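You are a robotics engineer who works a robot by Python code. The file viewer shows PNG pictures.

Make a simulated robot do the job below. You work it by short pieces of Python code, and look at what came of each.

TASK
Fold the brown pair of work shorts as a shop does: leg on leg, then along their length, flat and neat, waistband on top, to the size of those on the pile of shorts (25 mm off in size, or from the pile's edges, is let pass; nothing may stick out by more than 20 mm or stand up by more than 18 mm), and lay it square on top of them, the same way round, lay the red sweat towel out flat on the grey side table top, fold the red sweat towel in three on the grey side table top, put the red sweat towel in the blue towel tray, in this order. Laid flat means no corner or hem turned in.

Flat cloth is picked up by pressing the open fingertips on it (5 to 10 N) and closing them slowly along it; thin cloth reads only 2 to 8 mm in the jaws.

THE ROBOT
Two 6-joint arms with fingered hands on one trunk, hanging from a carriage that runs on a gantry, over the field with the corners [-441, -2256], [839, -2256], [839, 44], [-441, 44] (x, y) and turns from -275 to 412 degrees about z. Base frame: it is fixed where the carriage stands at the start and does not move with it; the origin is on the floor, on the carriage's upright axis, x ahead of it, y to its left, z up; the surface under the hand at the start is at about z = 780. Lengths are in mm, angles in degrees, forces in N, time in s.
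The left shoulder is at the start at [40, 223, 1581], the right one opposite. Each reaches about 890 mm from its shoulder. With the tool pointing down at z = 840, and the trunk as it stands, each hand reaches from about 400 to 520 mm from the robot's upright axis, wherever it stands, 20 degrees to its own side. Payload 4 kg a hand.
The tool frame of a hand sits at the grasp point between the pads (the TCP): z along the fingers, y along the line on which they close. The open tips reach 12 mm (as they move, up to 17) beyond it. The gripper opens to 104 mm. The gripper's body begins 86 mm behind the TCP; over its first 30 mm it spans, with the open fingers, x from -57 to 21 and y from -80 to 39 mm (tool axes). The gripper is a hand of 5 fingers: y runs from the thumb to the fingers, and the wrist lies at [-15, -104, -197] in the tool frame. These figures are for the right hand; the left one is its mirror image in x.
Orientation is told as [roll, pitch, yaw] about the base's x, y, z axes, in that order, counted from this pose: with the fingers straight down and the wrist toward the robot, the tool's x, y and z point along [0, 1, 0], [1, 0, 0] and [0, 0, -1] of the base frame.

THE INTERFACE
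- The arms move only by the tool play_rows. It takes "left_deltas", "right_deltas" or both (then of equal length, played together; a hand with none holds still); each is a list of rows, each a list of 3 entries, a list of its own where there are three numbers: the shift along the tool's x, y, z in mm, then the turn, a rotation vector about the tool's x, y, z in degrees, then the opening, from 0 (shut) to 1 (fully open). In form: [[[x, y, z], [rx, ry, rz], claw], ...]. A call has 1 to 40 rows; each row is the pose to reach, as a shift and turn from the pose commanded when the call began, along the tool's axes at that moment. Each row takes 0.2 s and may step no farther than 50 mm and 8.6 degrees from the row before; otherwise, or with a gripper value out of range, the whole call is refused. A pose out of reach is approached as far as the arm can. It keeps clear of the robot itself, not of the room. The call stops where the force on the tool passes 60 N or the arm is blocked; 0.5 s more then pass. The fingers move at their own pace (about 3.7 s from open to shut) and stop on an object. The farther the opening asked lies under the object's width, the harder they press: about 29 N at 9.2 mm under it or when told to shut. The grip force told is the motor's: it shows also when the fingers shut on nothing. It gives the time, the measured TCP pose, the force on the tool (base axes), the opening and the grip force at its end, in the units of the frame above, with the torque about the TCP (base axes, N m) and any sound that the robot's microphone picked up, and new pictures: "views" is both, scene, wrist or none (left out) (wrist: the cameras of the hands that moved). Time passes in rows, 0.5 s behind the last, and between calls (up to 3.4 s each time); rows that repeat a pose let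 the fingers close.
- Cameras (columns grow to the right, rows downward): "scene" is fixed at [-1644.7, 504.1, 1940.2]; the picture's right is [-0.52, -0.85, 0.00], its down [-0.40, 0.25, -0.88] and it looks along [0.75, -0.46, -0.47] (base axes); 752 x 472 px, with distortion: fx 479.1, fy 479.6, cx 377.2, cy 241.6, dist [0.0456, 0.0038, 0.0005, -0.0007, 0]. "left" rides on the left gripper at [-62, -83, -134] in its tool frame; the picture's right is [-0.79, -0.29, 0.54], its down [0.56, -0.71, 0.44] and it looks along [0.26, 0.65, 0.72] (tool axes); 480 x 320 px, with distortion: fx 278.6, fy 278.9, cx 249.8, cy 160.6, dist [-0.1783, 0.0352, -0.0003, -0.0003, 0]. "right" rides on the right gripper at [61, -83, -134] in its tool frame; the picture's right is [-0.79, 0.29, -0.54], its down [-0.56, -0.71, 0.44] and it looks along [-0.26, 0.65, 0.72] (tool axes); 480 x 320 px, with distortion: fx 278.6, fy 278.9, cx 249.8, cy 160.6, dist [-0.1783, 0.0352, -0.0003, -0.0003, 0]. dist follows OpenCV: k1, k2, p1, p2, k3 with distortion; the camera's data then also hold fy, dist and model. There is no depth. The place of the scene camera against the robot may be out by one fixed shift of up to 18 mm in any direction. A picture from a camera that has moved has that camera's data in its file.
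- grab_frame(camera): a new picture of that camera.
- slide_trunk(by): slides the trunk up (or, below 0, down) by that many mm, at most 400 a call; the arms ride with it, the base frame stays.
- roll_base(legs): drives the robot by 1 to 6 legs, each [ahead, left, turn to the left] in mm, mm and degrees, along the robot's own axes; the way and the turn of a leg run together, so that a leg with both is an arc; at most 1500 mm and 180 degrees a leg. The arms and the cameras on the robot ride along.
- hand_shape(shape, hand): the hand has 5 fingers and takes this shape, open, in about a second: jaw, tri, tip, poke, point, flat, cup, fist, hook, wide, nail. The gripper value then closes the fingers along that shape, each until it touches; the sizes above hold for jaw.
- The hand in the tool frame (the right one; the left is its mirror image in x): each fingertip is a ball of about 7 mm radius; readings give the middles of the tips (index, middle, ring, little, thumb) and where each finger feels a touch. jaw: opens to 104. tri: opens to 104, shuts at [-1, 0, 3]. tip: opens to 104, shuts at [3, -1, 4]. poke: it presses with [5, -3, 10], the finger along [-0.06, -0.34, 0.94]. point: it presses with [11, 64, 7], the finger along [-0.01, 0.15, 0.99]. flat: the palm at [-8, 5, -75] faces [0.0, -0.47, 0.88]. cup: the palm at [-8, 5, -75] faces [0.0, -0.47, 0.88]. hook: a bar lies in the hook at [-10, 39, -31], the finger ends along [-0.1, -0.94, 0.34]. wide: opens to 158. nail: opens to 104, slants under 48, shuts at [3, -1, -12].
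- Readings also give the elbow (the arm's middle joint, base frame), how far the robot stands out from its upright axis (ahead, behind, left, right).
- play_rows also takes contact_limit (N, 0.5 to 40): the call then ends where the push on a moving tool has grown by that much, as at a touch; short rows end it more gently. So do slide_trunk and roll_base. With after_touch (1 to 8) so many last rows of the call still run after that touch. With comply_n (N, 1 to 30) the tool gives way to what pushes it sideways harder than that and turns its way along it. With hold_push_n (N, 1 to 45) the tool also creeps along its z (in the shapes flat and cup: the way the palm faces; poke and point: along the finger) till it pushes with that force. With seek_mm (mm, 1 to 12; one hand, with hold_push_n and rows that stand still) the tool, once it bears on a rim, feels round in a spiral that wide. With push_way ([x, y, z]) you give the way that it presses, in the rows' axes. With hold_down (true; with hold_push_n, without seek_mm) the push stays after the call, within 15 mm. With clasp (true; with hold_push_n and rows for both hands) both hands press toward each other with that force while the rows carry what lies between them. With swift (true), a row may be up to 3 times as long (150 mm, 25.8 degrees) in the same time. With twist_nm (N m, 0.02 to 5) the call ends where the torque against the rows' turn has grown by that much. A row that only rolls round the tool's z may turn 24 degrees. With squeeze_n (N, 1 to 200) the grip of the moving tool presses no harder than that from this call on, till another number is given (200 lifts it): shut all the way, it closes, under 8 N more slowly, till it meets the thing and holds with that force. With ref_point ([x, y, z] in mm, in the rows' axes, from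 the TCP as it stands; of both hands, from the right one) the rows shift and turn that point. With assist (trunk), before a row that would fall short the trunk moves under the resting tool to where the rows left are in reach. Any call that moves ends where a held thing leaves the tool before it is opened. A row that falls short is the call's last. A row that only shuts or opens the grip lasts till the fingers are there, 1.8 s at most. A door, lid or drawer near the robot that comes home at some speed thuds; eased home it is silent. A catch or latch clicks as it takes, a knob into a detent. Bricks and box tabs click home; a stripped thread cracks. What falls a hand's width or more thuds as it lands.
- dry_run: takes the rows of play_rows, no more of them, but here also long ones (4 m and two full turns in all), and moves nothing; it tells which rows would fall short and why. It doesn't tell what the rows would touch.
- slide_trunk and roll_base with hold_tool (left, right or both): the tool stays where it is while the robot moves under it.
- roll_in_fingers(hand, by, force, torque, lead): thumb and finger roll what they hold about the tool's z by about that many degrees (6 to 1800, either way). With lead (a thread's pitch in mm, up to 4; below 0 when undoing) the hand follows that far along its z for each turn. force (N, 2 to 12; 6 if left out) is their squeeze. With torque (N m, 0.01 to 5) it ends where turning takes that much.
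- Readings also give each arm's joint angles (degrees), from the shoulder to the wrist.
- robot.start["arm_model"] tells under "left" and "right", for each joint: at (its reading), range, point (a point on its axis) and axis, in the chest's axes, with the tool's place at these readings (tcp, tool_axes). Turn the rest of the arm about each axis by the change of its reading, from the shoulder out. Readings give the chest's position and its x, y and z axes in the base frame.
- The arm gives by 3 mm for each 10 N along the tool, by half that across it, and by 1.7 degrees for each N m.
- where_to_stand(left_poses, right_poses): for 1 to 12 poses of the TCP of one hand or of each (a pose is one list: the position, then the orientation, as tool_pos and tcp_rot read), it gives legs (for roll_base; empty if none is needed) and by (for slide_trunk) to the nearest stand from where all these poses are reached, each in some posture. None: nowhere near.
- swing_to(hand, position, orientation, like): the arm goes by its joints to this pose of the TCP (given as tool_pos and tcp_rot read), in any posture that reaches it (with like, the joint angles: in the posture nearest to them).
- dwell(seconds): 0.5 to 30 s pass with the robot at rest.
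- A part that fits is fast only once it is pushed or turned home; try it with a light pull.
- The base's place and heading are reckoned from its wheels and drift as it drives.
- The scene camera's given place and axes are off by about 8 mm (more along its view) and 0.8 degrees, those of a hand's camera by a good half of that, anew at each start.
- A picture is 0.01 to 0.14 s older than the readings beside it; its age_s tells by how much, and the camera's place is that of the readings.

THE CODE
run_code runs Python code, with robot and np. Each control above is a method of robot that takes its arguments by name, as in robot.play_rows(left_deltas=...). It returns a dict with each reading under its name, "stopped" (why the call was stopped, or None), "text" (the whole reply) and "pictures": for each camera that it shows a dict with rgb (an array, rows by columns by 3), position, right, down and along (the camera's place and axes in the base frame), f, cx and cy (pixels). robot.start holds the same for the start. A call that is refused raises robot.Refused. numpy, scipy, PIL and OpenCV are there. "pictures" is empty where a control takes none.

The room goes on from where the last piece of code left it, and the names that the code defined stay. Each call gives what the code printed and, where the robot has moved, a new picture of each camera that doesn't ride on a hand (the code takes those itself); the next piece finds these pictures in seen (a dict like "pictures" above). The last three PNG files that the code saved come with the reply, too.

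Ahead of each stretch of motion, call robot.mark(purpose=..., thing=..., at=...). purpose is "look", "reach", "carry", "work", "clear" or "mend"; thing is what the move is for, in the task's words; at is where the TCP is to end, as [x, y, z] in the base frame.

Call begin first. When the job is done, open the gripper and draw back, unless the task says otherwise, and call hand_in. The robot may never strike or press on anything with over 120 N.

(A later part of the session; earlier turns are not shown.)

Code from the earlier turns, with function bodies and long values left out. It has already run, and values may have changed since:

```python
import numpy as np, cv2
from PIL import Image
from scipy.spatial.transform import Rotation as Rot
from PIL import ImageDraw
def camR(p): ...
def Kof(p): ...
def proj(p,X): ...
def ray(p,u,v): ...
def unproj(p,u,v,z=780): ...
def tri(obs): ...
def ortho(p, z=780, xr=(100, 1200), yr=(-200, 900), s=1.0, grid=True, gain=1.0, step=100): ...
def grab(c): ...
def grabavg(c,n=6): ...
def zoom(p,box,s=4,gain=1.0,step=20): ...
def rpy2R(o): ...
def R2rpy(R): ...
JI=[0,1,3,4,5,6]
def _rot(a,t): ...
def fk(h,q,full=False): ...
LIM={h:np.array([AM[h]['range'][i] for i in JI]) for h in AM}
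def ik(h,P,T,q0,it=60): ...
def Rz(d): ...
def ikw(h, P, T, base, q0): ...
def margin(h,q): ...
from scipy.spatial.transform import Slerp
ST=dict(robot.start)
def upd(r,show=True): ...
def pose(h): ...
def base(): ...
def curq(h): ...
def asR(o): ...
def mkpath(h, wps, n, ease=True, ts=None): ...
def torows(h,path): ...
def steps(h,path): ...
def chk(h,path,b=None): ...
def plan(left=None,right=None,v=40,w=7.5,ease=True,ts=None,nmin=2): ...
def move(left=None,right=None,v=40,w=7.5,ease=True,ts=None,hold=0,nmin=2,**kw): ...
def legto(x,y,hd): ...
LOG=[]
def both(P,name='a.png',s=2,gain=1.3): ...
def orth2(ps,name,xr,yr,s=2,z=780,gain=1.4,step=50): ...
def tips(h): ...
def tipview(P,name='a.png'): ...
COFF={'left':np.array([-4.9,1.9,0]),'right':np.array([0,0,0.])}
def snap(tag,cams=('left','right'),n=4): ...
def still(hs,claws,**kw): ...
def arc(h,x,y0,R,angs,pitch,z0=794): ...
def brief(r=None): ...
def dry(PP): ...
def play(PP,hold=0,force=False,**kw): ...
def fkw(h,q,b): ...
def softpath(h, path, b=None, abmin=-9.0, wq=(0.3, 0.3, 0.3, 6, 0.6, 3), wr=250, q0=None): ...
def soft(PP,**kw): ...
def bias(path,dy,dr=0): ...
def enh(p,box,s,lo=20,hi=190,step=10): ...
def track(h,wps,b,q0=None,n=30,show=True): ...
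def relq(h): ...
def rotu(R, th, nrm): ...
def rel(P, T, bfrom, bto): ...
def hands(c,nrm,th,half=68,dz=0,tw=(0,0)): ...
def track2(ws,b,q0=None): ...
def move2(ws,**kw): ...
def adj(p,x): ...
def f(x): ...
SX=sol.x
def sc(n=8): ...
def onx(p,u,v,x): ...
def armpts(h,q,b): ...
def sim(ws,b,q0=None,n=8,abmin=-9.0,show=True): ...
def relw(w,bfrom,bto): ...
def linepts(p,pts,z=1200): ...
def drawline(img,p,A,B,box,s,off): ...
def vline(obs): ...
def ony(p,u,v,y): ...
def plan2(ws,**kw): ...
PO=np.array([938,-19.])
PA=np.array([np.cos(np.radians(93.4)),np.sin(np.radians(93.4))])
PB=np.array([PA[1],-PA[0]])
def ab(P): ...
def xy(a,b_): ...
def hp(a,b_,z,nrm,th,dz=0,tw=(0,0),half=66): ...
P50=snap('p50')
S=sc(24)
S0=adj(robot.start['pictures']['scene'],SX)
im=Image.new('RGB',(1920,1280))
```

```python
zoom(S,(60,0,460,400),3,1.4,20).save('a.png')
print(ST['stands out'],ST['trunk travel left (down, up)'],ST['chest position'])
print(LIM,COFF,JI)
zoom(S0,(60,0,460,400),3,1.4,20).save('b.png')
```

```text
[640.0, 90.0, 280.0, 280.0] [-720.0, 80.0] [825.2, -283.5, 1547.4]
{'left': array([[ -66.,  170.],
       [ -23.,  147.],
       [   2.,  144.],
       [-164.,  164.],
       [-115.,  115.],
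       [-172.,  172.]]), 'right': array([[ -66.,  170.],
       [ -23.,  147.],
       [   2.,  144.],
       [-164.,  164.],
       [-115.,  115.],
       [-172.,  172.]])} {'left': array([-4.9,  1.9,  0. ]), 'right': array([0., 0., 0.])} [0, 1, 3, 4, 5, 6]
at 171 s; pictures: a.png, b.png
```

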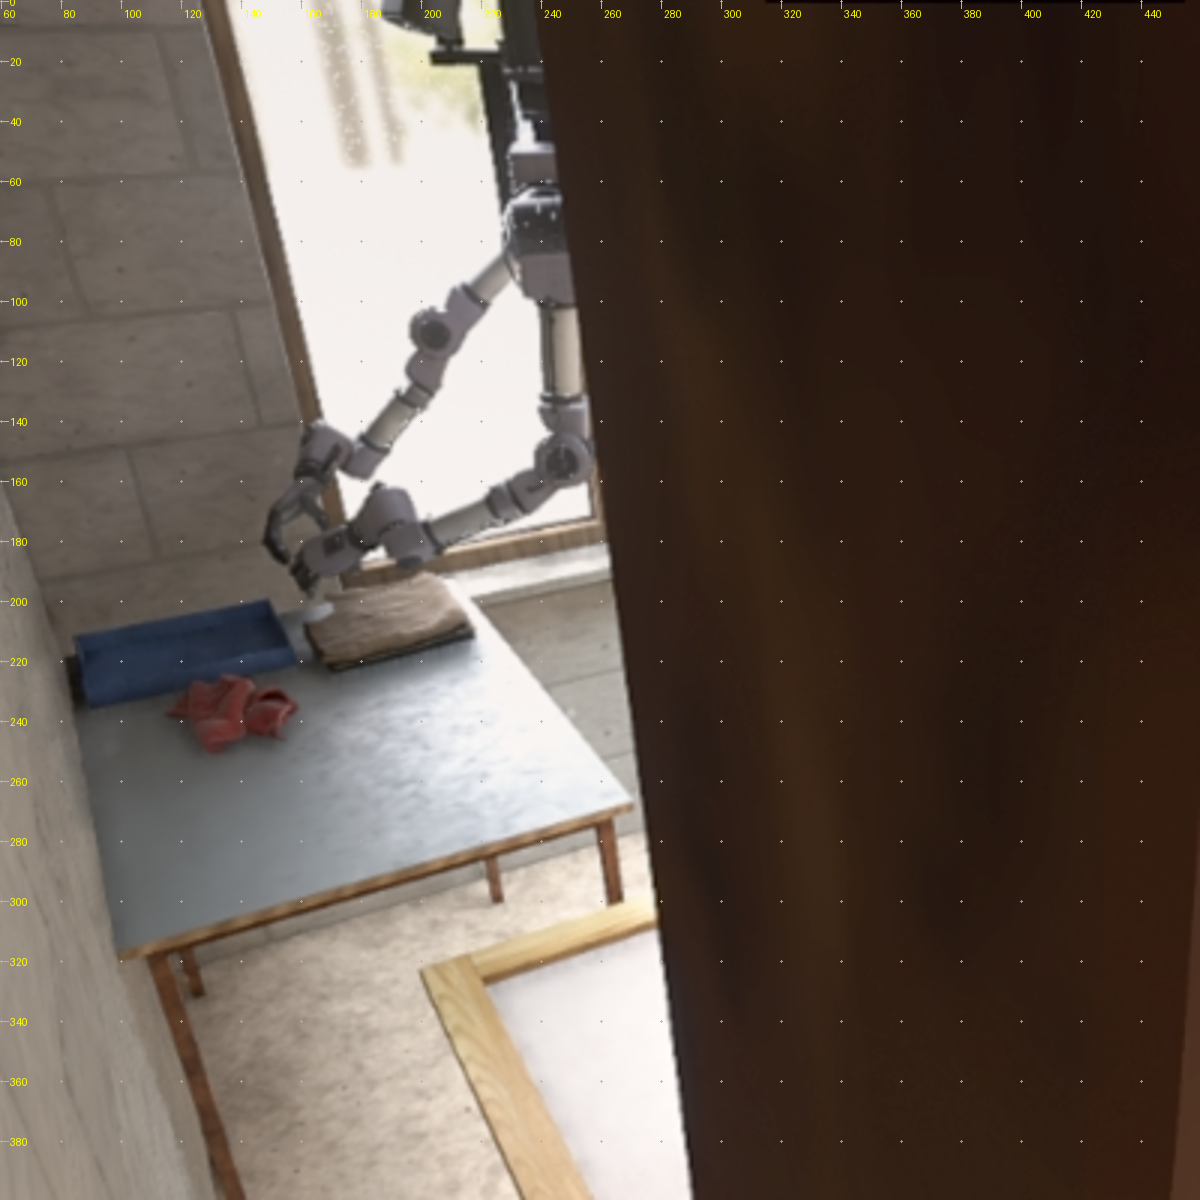

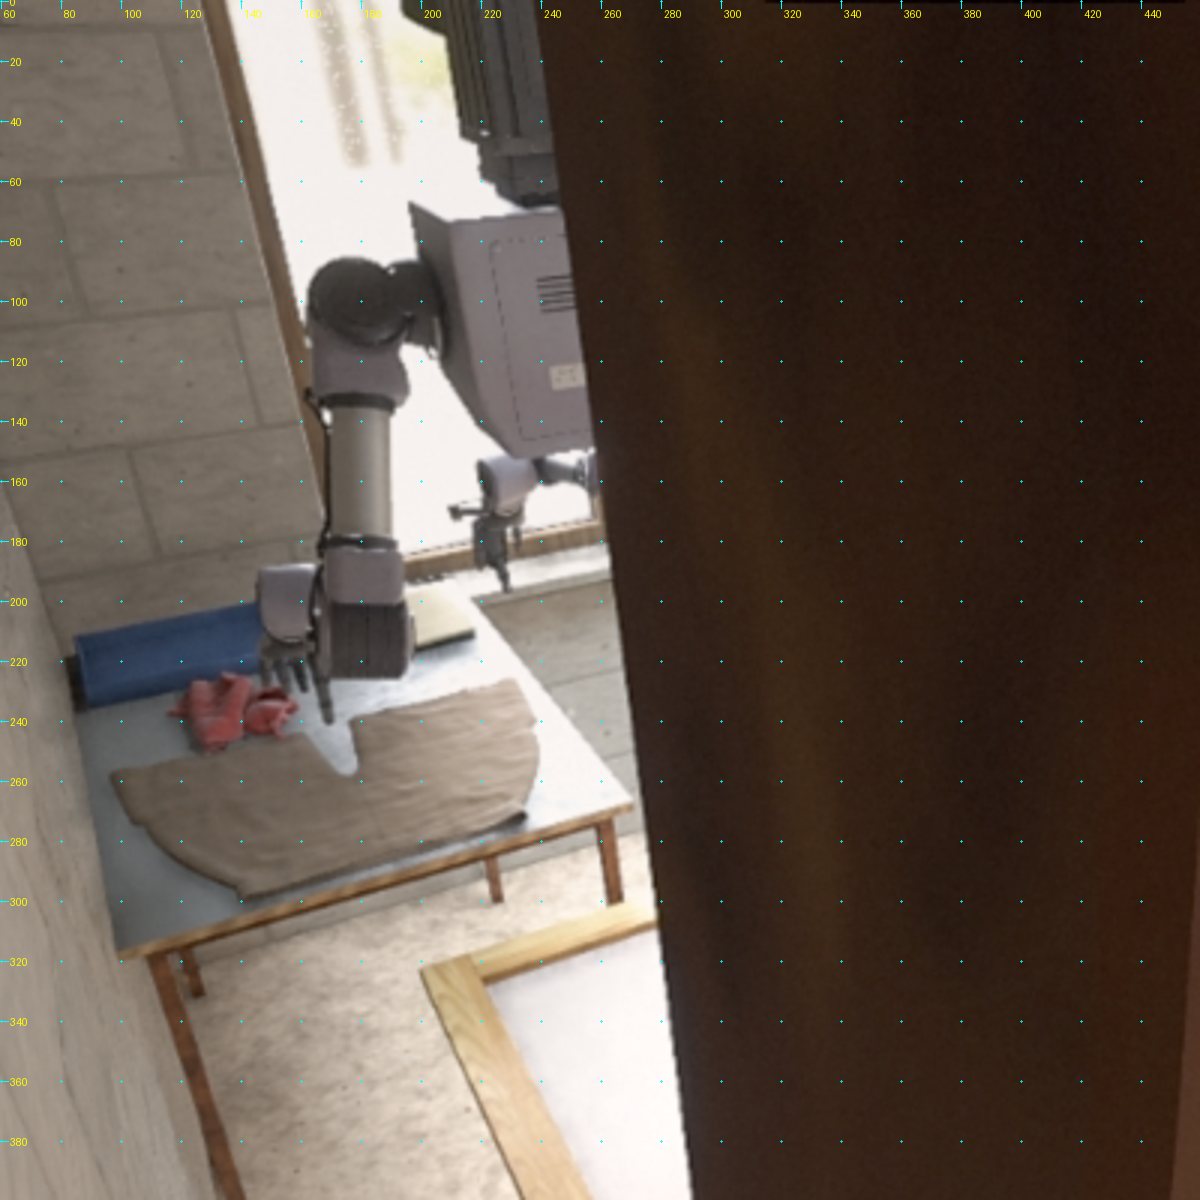

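```python
def fakecam(h,P,T):
    ref=P50[h]; p0,R0=ref['tool']; T=asR(T); q=dict(ref); A=T@R0.T
    q['position']=np.array(P,float)+A@(np.array(ref['position'])-p0)
    for k in('right','down','along'): q[k]=A@np.array(ref[k])
    return q
def preview(h,P,T,polys):
    q=fakecam(h,P,T); im=Image.fromarray(P50[h]['rgb']).resize((960,640)); d=ImageDraw.Draw(im)
    for pl in polys:
        pl=np.array(pl,float); pts=np.vstack([np.linspace(pl[i],pl[(i+1)%len(pl)],10) for i in range(len(pl))])
        uv=proj(q,pts); uv=uv[uv[:,0]>-5000]*2
        if len(uv)>1: d.line([tuple(x) for x in uv],fill=(0,255,0),width=3)
    d.text((5,5),str(q['position'].round()),fill=(255,255,0))
    return im
PILE=[(922,242,815),(939,-18,835),(1187,-4,835),(1200,186,815),(1107,251,815)]
TOW=[(715,325,790),(960,325,790),(960,515,790),(715,515,790)]
QN=np.array([-7,-11,106,-9,-62,-3.])
cands=[('left',(740,150,900),(0,-25,25)),('left',(760,120,880),(0,-30,25)),('right',(1110,-90,960),(0,-10,95)),('right',(1130,-110,930),(0,-20,95))]
im=Image.new('RGB',(1920,1280))
for k,(h,P,r) in enumerate(cands):
    q,e=ikw(h,P,asR(r),base(),QN); print(h,P,r,q.round(),round(e,1))
    im.paste(preview(h,P,r,[PILE,TOW]),((k%2)*960,(k//2)*640))
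im.save('a.png')
```

```text
left (740, 150, 900) (0, -25, 25) [-13.  18.  83.  89. -42. -89.] 0.0
left (760, 120, 880) (0, -30, 25) [ -14.   16.   77.  102.  -43. -105.] 0.1
right (1110, -90, 960) (0, -10, 95) [-34.  -2. 115.  29. -42. -43.] 0.0
right (1130, -110, 930) (0, -20, 95) [-36.   9. 107.  60. -25. -63.] 0.0
at 171 s; pictures: a.png
```

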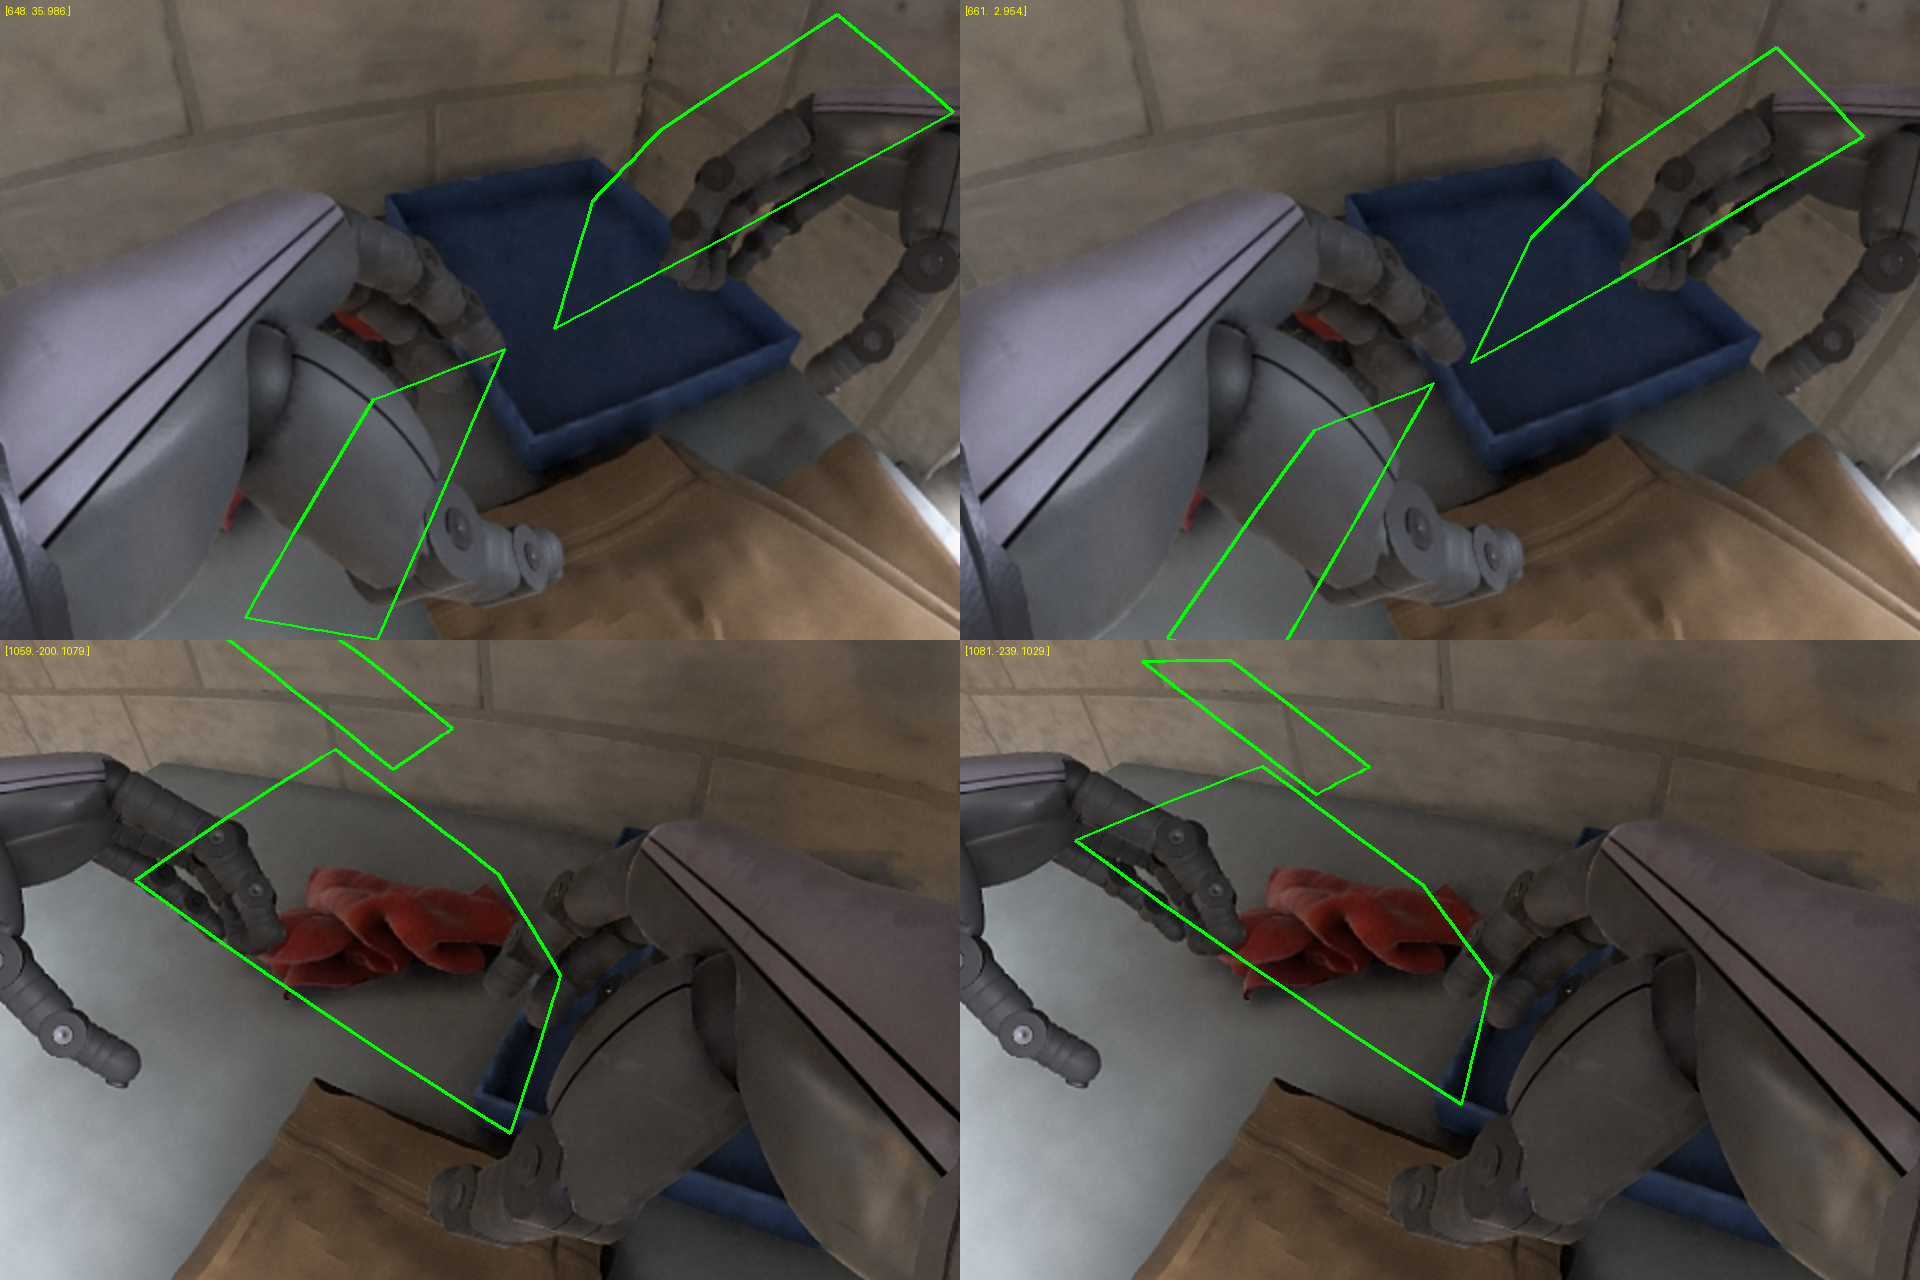

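```python
def swingsim(h,P,r,like=QN,b=None,q0=None):
    b=b or base(); q1,e=ikw(h,P,asR(r),b,like); q0=curq(h) if q0 is None else q0; print(h,q0,'->',q1.round(),round(e,1))
    for u in np.linspace(0,1,9):
        q=q0+(q1-q0)*u; p,T=fkw(h,q,b); a=armpts(h,q,b); sg=1 if h=='right' else -1
        cam=p+T@np.array([61*sg,-83,-134.]); f=p+T@np.array([-30*sg,45,5.])
        print('  ',p.round(),'cam',cam.round(),'fing',f.round(),'elbow',a[0].round(),'wrist',a[2].round())
    return q1
qL=swingsim('left',(760,140,900),(0,-25,25))
qR=swingsim('right',(1120,-100,950),(0,-15,92))
```

```text
left [  -1.7   -0.6   70.7 -131.6   25.6  169.7] -> [-14.  15.  85.  84. -42. -88.] 0.0
   [940. 205. 969.] cam [ 892.  119. 1107.] fing [926. 254. 950.] elbow [ 643. -147. 1203.] wrist [ 791.  111. 1108.]
   [ 901.  250. 1013.] cam [ 853.  131. 1123.] fing [ 887.  302. 1006.] elbow [ 629. -151. 1202.] wrist [ 752.  122. 1121.]
   [ 835.  289. 1029.] cam [ 809.  148. 1119.] fing [ 816.  340. 1034.] elbow [ 614. -156. 1203.] wrist [ 710.  130. 1124.]
   [ 760.  308. 1014.] cam [ 762.  161. 1098.] fing [ 737.  356. 1025.] elbow [ 600. -160. 1204.] wrist [ 667.  132. 1117.]
   [698. 299. 973.] cam [ 720.  159. 1064.] fing [676. 347. 984.] elbow [ 586. -164. 1205.] wrist [ 631.  129. 1102.]
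   [667. 266. 923.] cam [ 689.  136. 1029.] fing [651. 317. 931.] elbow [ 572. -168. 1207.] wrist [ 604.  121. 1082.]
   [673. 219. 885.] cam [ 672.   98. 1003.] fing [669. 274. 888.] elbow [ 558. -172. 1210.] wrist [ 589.  108. 1060.]
   [708. 174. 874.] cam [665.  59. 990.] fing [721. 226. 878.] elbow [ 544. -176. 1214.] wrist [ 586.   94. 1043.]
   [760. 140. 900.] cam [666.  29. 986.] fing [786. 185. 914.] elbow [ 530. -180. 1218.] wrist [ 592.   78. 1035.]
right [  42.4    0.6    2.1 -107.4   50.8  109.1] -> [-36.   2. 112.  37. -32. -46.] 0.0
   [1070.  219.  969.] cam [1116.  139. 1111.] fing [1083.  267.  948.] elbow [1144.  -93. 1314.] wrist [1217.  133. 1114.]
   [1120.  246.  962.] cam [1129.  123. 1078.] fing [1143.  295.  958.] elbow [1129. -134. 1274.] wrist [1226.   99. 1093.]
   [1177.  238.  960.] cam [1143.   99. 1050.] fing [1208.  281.  969.] elbow [1111. -181. 1242.] wrist [1230.   55. 1077.]
   [1229.  197.  955.] cam [1157.   63. 1029.] fing [1265.  234.  972.] elbow [1092. -232. 1219.] wrist [1229.    3. 1065.]
   [1262.  134.  944.] cam [1164.   16. 1013.] fing [1301.  166.  964.] elbow [1072. -285. 1206.] wrist [1222.  -53. 1059.]
   [1268.   62.  928.] cam [1158.  -41. 1005.] fing [1308.   93.  947.] elbow [1051. -341. 1202.] wrist [1209. -109. 1059.]
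   [1243.   -5.  917.] cam [1137. -102. 1007.] fing [1283.   28.  931.] elbow [1030. -396. 1209.] wrist [1191. -163. 1067.]
   [1191.  -60.  921.] cam [1103. -162. 1024.] fing [1228.  -21.  930.] elbow [1010. -449. 1226.] wrist [1167. -211. 1085.]
   [1120. -100.  950.] cam [1063. -217. 1058.] fing [1148.  -54.  957.] elbow [ 991. -498. 1252.] wrist [1140. -251. 1113.]
at 171 s; pictures: none, as the robot has not moved
```

```python
def swx(h,P,r,b=None):
    b=b or base(); q1,e=ikw(h,P,asR(r),b,QN); q0=curq(h); mx=-1e9; mz=1e9
    sg=1 if h=='right' else -1
    box=np.array([[x*sg,y,z] for x in(-61,24) for y in(-50,55) for z in(-129,11)]+[[-15*sg,-104,-197]],float)
    for u in np.linspace(0,1,30):
        p,T=fkw(h,q0+(q1-q0)*u,b); B=box@T.T+p; mx=max(mx,B[:,0].max()); mz=min(mz,B[:,2].min())
    print(P,r,q1.round(),round(e,1),'max x',round(mx),'min z',round(mz))
cands=[('right',(1060,-120,960),(0,-10,85)),('right',(1040,-110,970),(0,-5,70)),('right',(1000,-90,970),(0,0,60)),('right',(1050,-140,960),(0,-10,70))]
im=Image.new('RGB',(1920,1280))
for k,(h,P,r) in enumerate(cands):
    swx(h,P,r); im.paste(preview(h,P,r,[PILE,TOW]),((k%2)*960,(k//2)*640))
im.save('a.png')
```

```text
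(1060, -120, 960) (0, -10, 85) [-42. -16. 117.  20. -34. -44.] 0.1 max x 1242 min z 889
(1040, -110, 970) (0, -5, 70) [-42. -23. 115.  -4. -31. -29.] 51.7 max x 1217 min z 903
(1000, -90, 970) (0, 0, 60) [-40. -23. 111. -27. -30. -14.] 145.5 max x 1217 min z 897
(1050, -140, 960) (0, -10, 70) [-47. -23. 115.   7. -22. -32.] 10.2 max x 1217 min z 893
at 171 s; pictures: a.png
```

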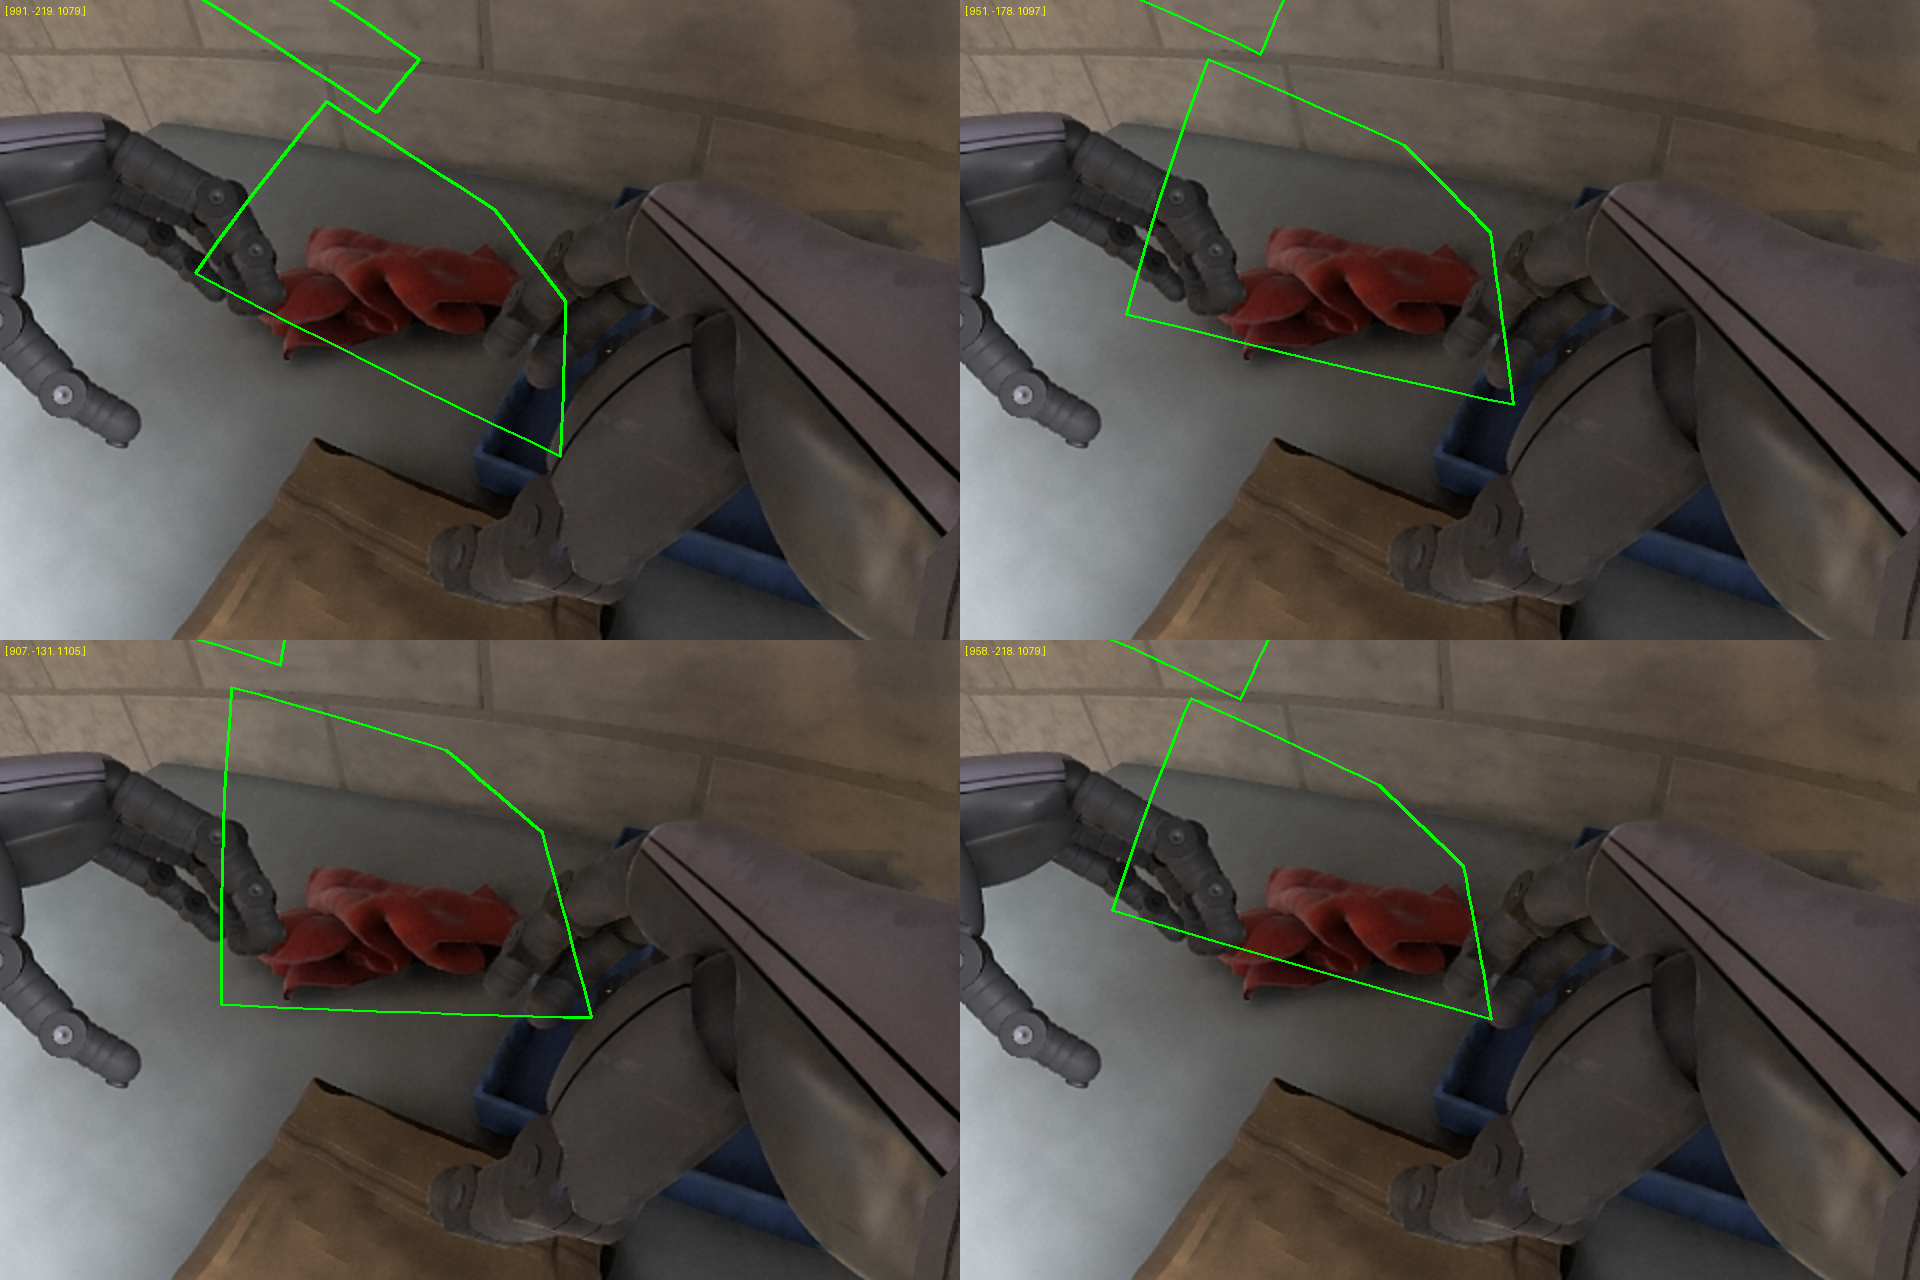

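```python
swx('right',(1085,-100,965),(0,-8,88))
qR,_=ikw('right',(1085,-100,965),asR((0,-8,88)),base(),QN)
def q7(q): return [float(x) for x in np.insert(np.array(q),2,0)]
robot.mark(purpose='clear',thing='brown pair of work shorts',at=[760,140,900])
r=upd(robot.swing_to(hand='left',position=[760,140,900],orientation=[0,-25,25],like=q7(qL)))
robot.mark(purpose='clear',thing='brown pair of work shorts',at=[1085,-100,965])
r=upd(robot.swing_to(hand='right',position=[1085,-100,965],orientation=[0,-8,88],like=q7(qR)))
P51=snap('p51',n=8); both(P51,'b.png')
```

```text
(1085, -100, 965) (0, -8, 88) [-37. -11. 117.  18. -40. -39.] 0.0 max x 1279 min z 901
t 176.1 stopped None base [825.6, -284.8, 68.4] chest [825.3, -283.3, 1547.0]
  left [760.3, 140.3, 899.9] [0.0, -25.0, 25.0] F [0.3, 0.3, 0.4] w 58.8 g 0.1 q [-14.2, 15.0, 0.0, 85.1, 84.2, -41.8, -87.4]
  right [1069.9, 220.6, 969.8] [37.7, -1.3, 98.9] F [0.0, 1.4, -0.3] w 59.2 g 0.1 q [43.0, 0.6, 0.0, 1.2, -107.1, 50.7, 108.6]
Traceback (most recent call last):
  File "code87", line 7, in <module>
    r=upd(robot.swing_to(hand='right',position=[1085,-100,965],orientation=[0,-8,88],like=q7(qR)))
          ~~~~~~~~~~~~~~^^^^^^^^^^^^^^^^^^^^^^^^^^^^^^^^^^^^^^^^^^^^^^^^^^^^^^^^^^^^^^^^^^^^^^^^^
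Refused: it found no way there; nothing moved
at 176 s; pictures: scene
```

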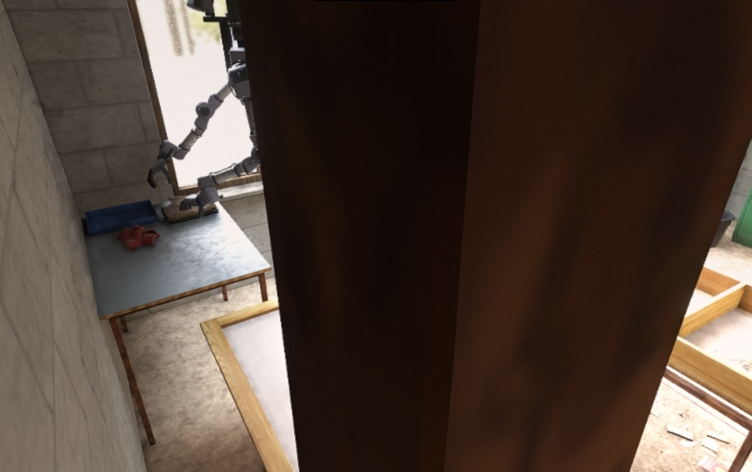

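```python
P51=snap('p51',n=10); 
enh(P51['left'],(240,0,480,180),7,10,210,20).save('a.png')
```

```text
at 176 s; pictures: a.png
```

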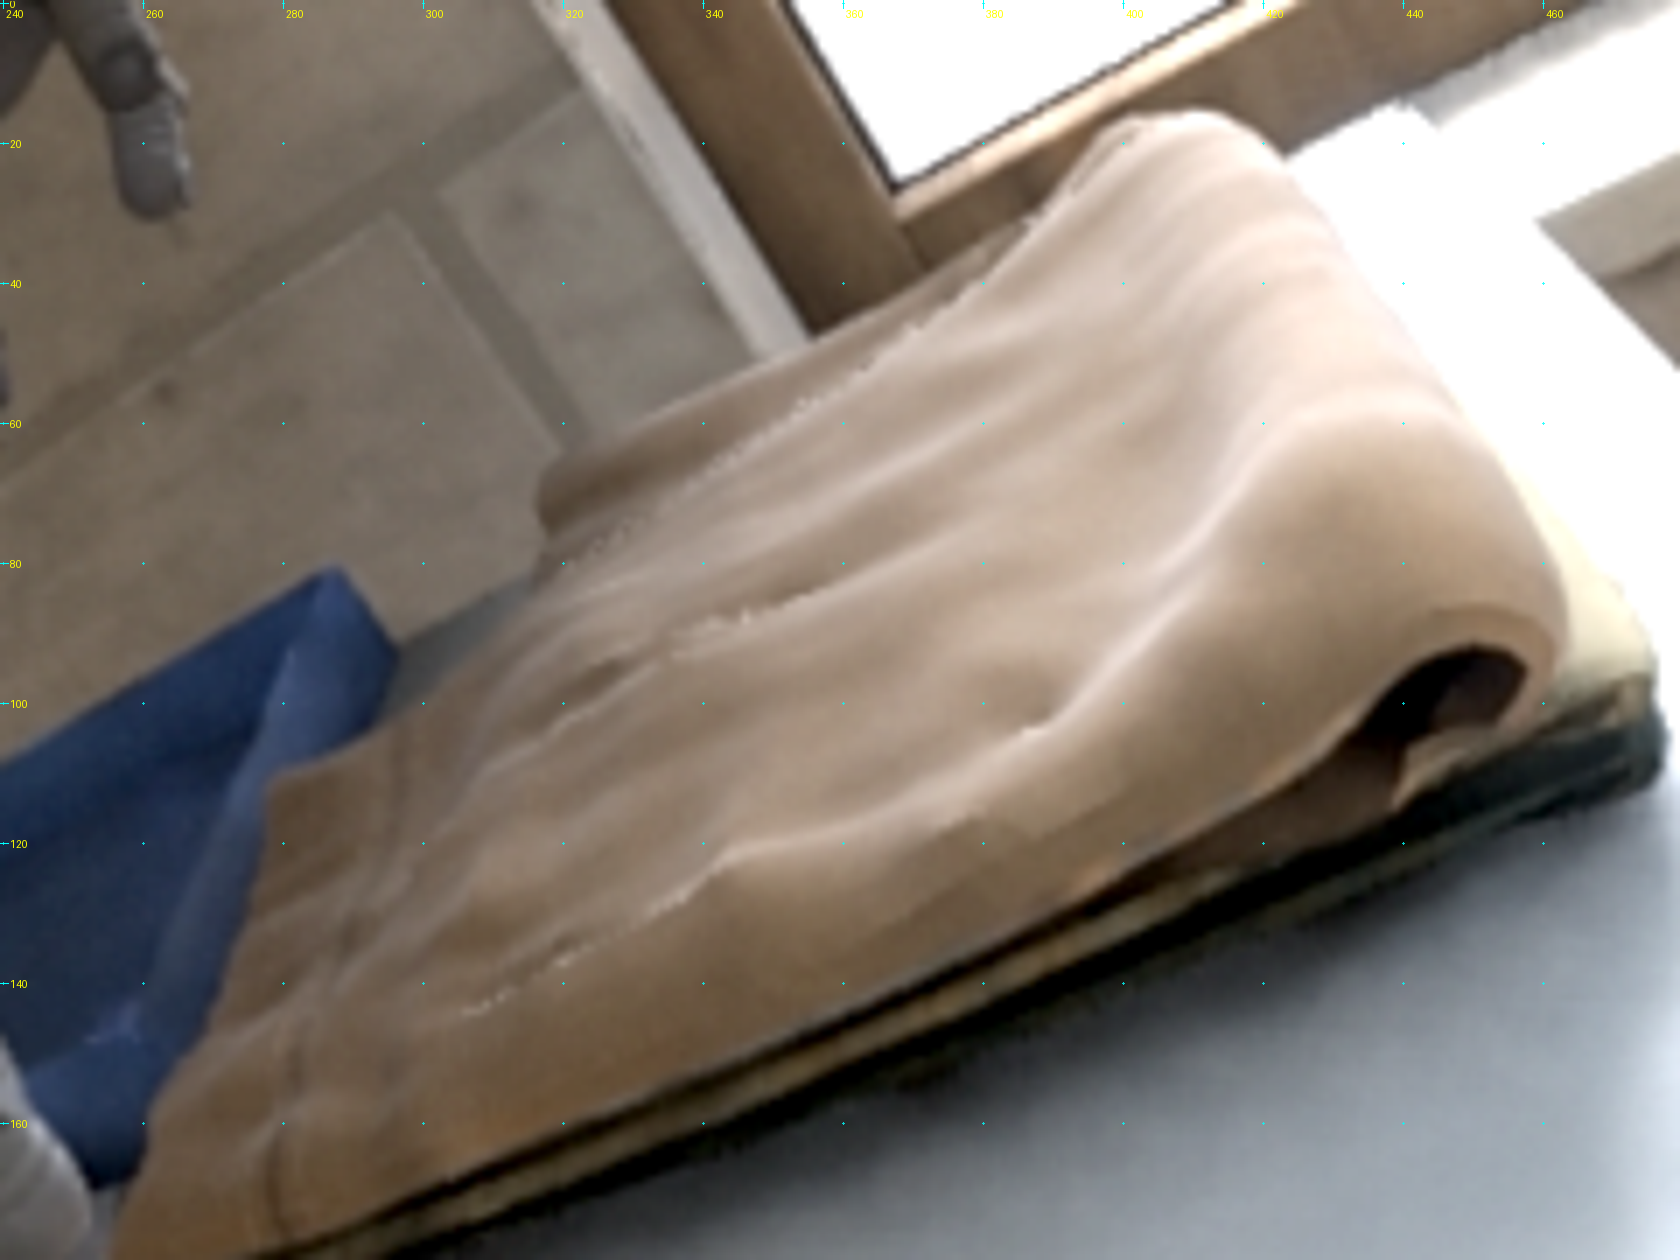

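```python
def planeview(p,o,eu,ev,ur,vr,s=4,step=10,lo=10,hi=210,lab=20):
    o,eu,ev=[np.array(x,float) for x in(o,eu,ev)]
    us=np.arange(ur[0],ur[1],1/s); vs=np.arange(vr[1],vr[0],-1/s); V,U=np.meshgrid(vs,us,indexing='ij')
    X=o+U.ravel()[:,None]*eu+V.ravel()[:,None]*ev; uv=proj(p,X).astype(np.float32)
    a=cv2.remap(p['rgb'],uv[:,0].reshape(U.shape),uv[:,1].reshape(U.shape),cv2.INTER_CUBIC)
    a=(255*np.clip((a.astype(float)-lo)/(hi-lo),0,1)**(1/1.3)).astype(np.uint8); im=Image.fromarray(a); d=ImageDraw.Draw(im,'RGBA')
    for u in range(int(np.ceil(ur[0]/lab)*lab),int(ur[1]),lab):
        c=(u-ur[0])*s; d.text((c+2,2),str(u),fill=(255,255,0,255))
        for v in range(int(np.ceil(vr[0]/step)*step),int(vr[1]),step):
            r=(vr[1]-v)*s; d.ellipse([c-1,r-1,c+1,r+1],fill=(0,255,255,220))
    for v in range(int(np.ceil(vr[0]/step)*step),int(vr[1]),step): d.text((2,(vr[1]-v)*s-5),str(v),fill=(255,255,0,255))
    return im
A3=np.r_[PA,0]; B3=np.r_[PB,0]; O3=np.r_[PO,0]
p=P51['left']; print(p['position'])
im=Image.new('RGB',(1600,1200))
im.paste(planeview(p,O3,-A3,[0,0,1],(-290,30),(770,890),5),(0,0))
im.paste(planeview(p,O3+240*B3,-A3,[0,0,1],(-290,30),(770,890),5),(0,600)); im.save('a.png')
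# fold crest points against the scene camera's view
for (u,v),(us,vs) in [((410,15.5),(201.5,190.2)),((440,57),(210,201))]:
    X,e=tri([(p,u,v),(S,us,vs)]); print(X.round(),ab(X),e)
```

```text
[669.2  22.9 986.3]
[1203.    3.  830.] [  6. 266.] [array([-0.1,  0.6]), array([ 0.1, -0.2])]
[1033.   -2.  819.] [11. 96.] [array([-1.4, -1.3]), array([0.3, 0.3])]
at 176 s; pictures: a.png
```

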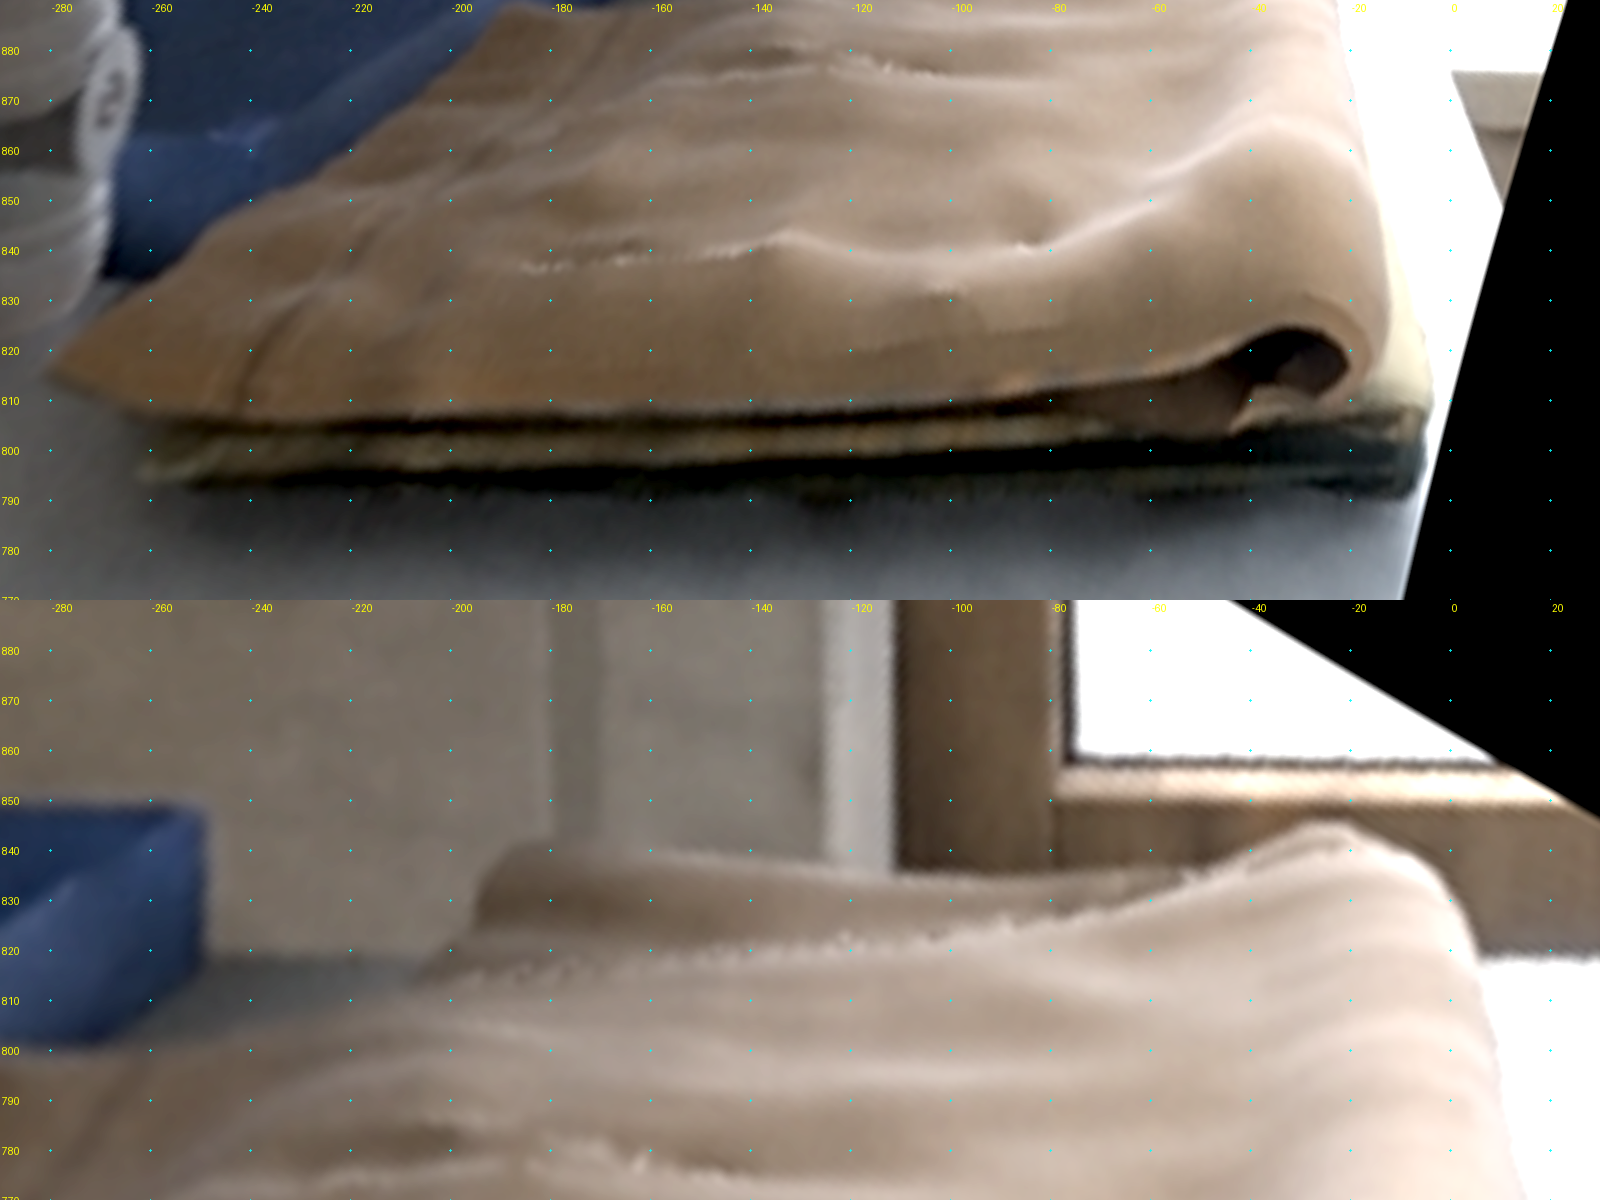

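```python
for P,r in [((1100,-95,960),(0,-10,92)),((1095,-80,970),(0,-10,95)),((1080,-80,970),(0,-10,100)),((1090,-100,950),(0,-15,100)),((1070,-90,950),(0,-15,105))]:
    swx('right',P,r)
print(ST['right_joint angles'])
im=Image.new('RGB',(1920,640))
im.paste(preview('right',(1095,-80,970),(0,-10,95),[PILE]),(0,0)); im.paste(preview('right',(1090,-100,950),(0,-15,100),[PILE]),(960,0)); im.save('a.png')
```

```text
(1100, -95, 960) (0, -10, 92) [-36.  -5. 116.  25. -40. -42.] 0.0 max x 1314 min z 896
(1095, -80, 970) (0, -10, 95) [-34.  -6. 117.  26. -44. -44.] 0.0 max x 1317 min z 904
(1080, -80, 970) (0, -10, 100) [-33.  -7. 117.  29. -48. -50.] 0.2 max x 1317 min z 899
(1090, -100, 950) (0, -15, 100) [-36.   0. 114.  43. -38. -56.] 0.0 max x 1342 min z 877
(1070, -90, 950) (0, -15, 105) [-35.  -2. 113.  43. -43. -61.] 0.0 max x 1335 min z 873
[43.0, 0.6, 0.0, 1.2, -107.1, 50.7, 108.6]
at 176 s; pictures: a.png
```

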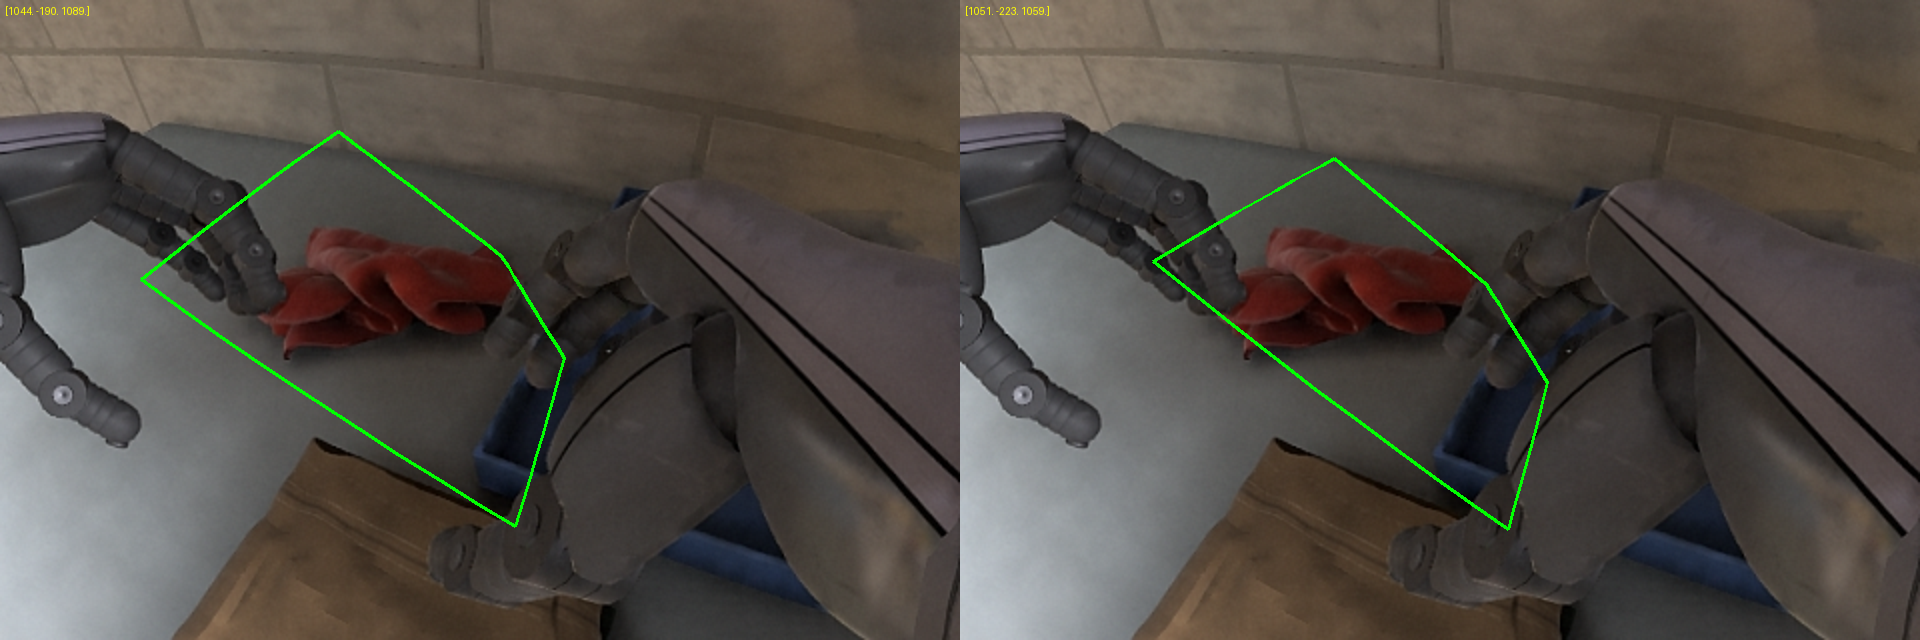

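```python
import itertools
def swx2(h,P,r,b=None):
    b=b or base(); q1,e=ikw(h,P,asR(r),b,QN); q0=curq(h); mx=-1e9; mz=1e9
    if e>1 or q1[1]<-7 or q1[4]>-12: return None
    box=np.array([[x,y,z] for x in(-61,24) for y in(-50,55) for z in(-129,11)]+[[-15,-104,-197]],float)
    for u in np.linspace(0,1,15):
        p,T=fkw(h,q0+(q1-q0)*u,b); B=box@T.T+p; mx=max(mx,B[:,0].max()); mz=min(mz,B[:,2].min())
    return q1,mx,mz
res=[]
for x,y,z,ro,pi,ya in itertools.product((1100,1130,1160),(-100,-60,-20),(960,1010),(-20,0,20),(0,-10,15),(75,90,105)):
    o=swx2('right',(x,y,z),(ro,pi,ya))
    if o is None: continue
    uv=proj(fakecam('right',(x,y,z),(ro,pi,ya)),PILE)
    if uv.min()<5 or uv[:,1].max()>300 or uv[:,0].max()>275: continue
    res.append((round(o[1]),round(o[2]),(x,y,z),(ro,pi,ya),o[0].round()))
res.sort(key=lambda t:t[0])
for t in res[:12]: print(t)
```

```text
(1299, 895, (1130, -100, 960), (-20, -10, 105), array([-37.,  -6., 115.,  24., -31., -62.]))
(1329, 907, (1160, -60, 960), (-20, -10, 105), array([-30.,  -3., 111.,  21., -34., -57.]))
(1333, 900, (1160, -100, 960), (-20, -10, 105), array([-36.,   0., 113.,  25., -30., -57.]))
(1336, 908, (1130, -60, 960), (0, -10, 90), array([-29.,  -3., 112.,  23., -41., -36.]))
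(1339, 915, (1160, -100, 1010), (-20, -10, 105), array([-38.,   0., 123.,  21., -37., -53.]))
(1342, 901, (1130, -100, 960), (0, -10, 90), array([-35.,   0., 115.,  26., -38., -36.]))
(1343, 919, (1130, -60, 1010), (0, -10, 90), array([-31.,  -4., 122.,  20., -49., -32.]))
(1345, 919, (1100, -60, 1010), (20, -10, 75), array([-33.,  -2., 121.,  29., -45., -16.]))
(1348, 916, (1130, -100, 1010), (0, -10, 90), array([-37.,  -0., 125.,  23., -45., -32.]))
(1351, 918, (1130, -100, 1010), (0, 0, 90), array([-32.,  -4., 125.,  13., -59., -28.]))
(1352, 914, (1100, -100, 1010), (20, -10, 75), array([-39.,   2., 124.,  33., -41., -16.]))
(1369, 901, (1130, -20, 960), (20, -10, 75), array([-23.,   1., 106.,  34., -41., -18.]))
at 176 s; pictures: none, as the robot has not moved
```

```python
res=[]; b=base()
for x,y,z,ro,pi,ya in itertools.product((1040,1080,1120),(-140,-90),(930,980),(20,40,55),(0,-15,-30),(70,85,100,115)):
    uv=proj(fakecam('right',(x,y,z),(ro,pi,ya)),PILE)
    if uv.min()<5 or uv[:,1].max()>310 or uv[:,0].max()>260: continue
    q=curq('right').copy(); q[2]=10; p0,r0=pose('right'); sl=Slerp([0,1],Rot.from_matrix([r0,asR((ro,pi,ya))])); E=0; m5=99; ab_=99; dq=0
    for u in np.linspace(0,1,11)[1:]:
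        qn,e=ikw('right',p0+(np.array((x,y,z))-p0)*u,sl(u).as_matrix(),b,q); dq=max(dq,np.abs(qn-q)[3:].max()); q=qn; E=max(E,e); m5=min(m5,q[4]); ab_=min(ab_,q[1])
    if E<2 and m5>12 and ab_>-8: res.append((round(Rot.from_matrix(r0.T@asR((ro,pi,ya))).magnitude()*57.3),(x,y,z),(ro,pi,ya),q.round(),round(m5),round(ab_),uv.min(0).round(),uv.max(0).round()))
res.sort(key=lambda t:t[0])
for t in res[:14]: print(t)
```

```text
(38, (1120, -140, 980), (20, -15, 70), array([-44.,  14.,  97., -74.,  15., 100.]), 15, 3, array([ 51., 102.]), array([251., 214.]))
(38, (1120, -90, 980), (20, -15, 70), array([-37.,  14.,  96., -93.,  17., 120.]), 17, 3, array([ 34., 115.]), array([256., 245.]))
(47, (1120, -140, 930), (20, -30, 70), array([-38.,   5.,  80., -31.,  32.,  44.]), 28, 3, array([ 28., 120.]), array([249., 223.]))
(47, (1120, -140, 980), (20, -30, 70), array([-44.,   6.,  93., -36.,  26.,  51.]), 24, 3, array([ 28., 145.]), array([236., 253.]))
(47, (1120, -90, 980), (20, -30, 70), array([-38.,   4.,  91., -45.,  23.,  58.]), 23, 3, array([  6., 155.]), array([243., 282.]))
at 176 s; pictures: none, as the robot has not moved
```

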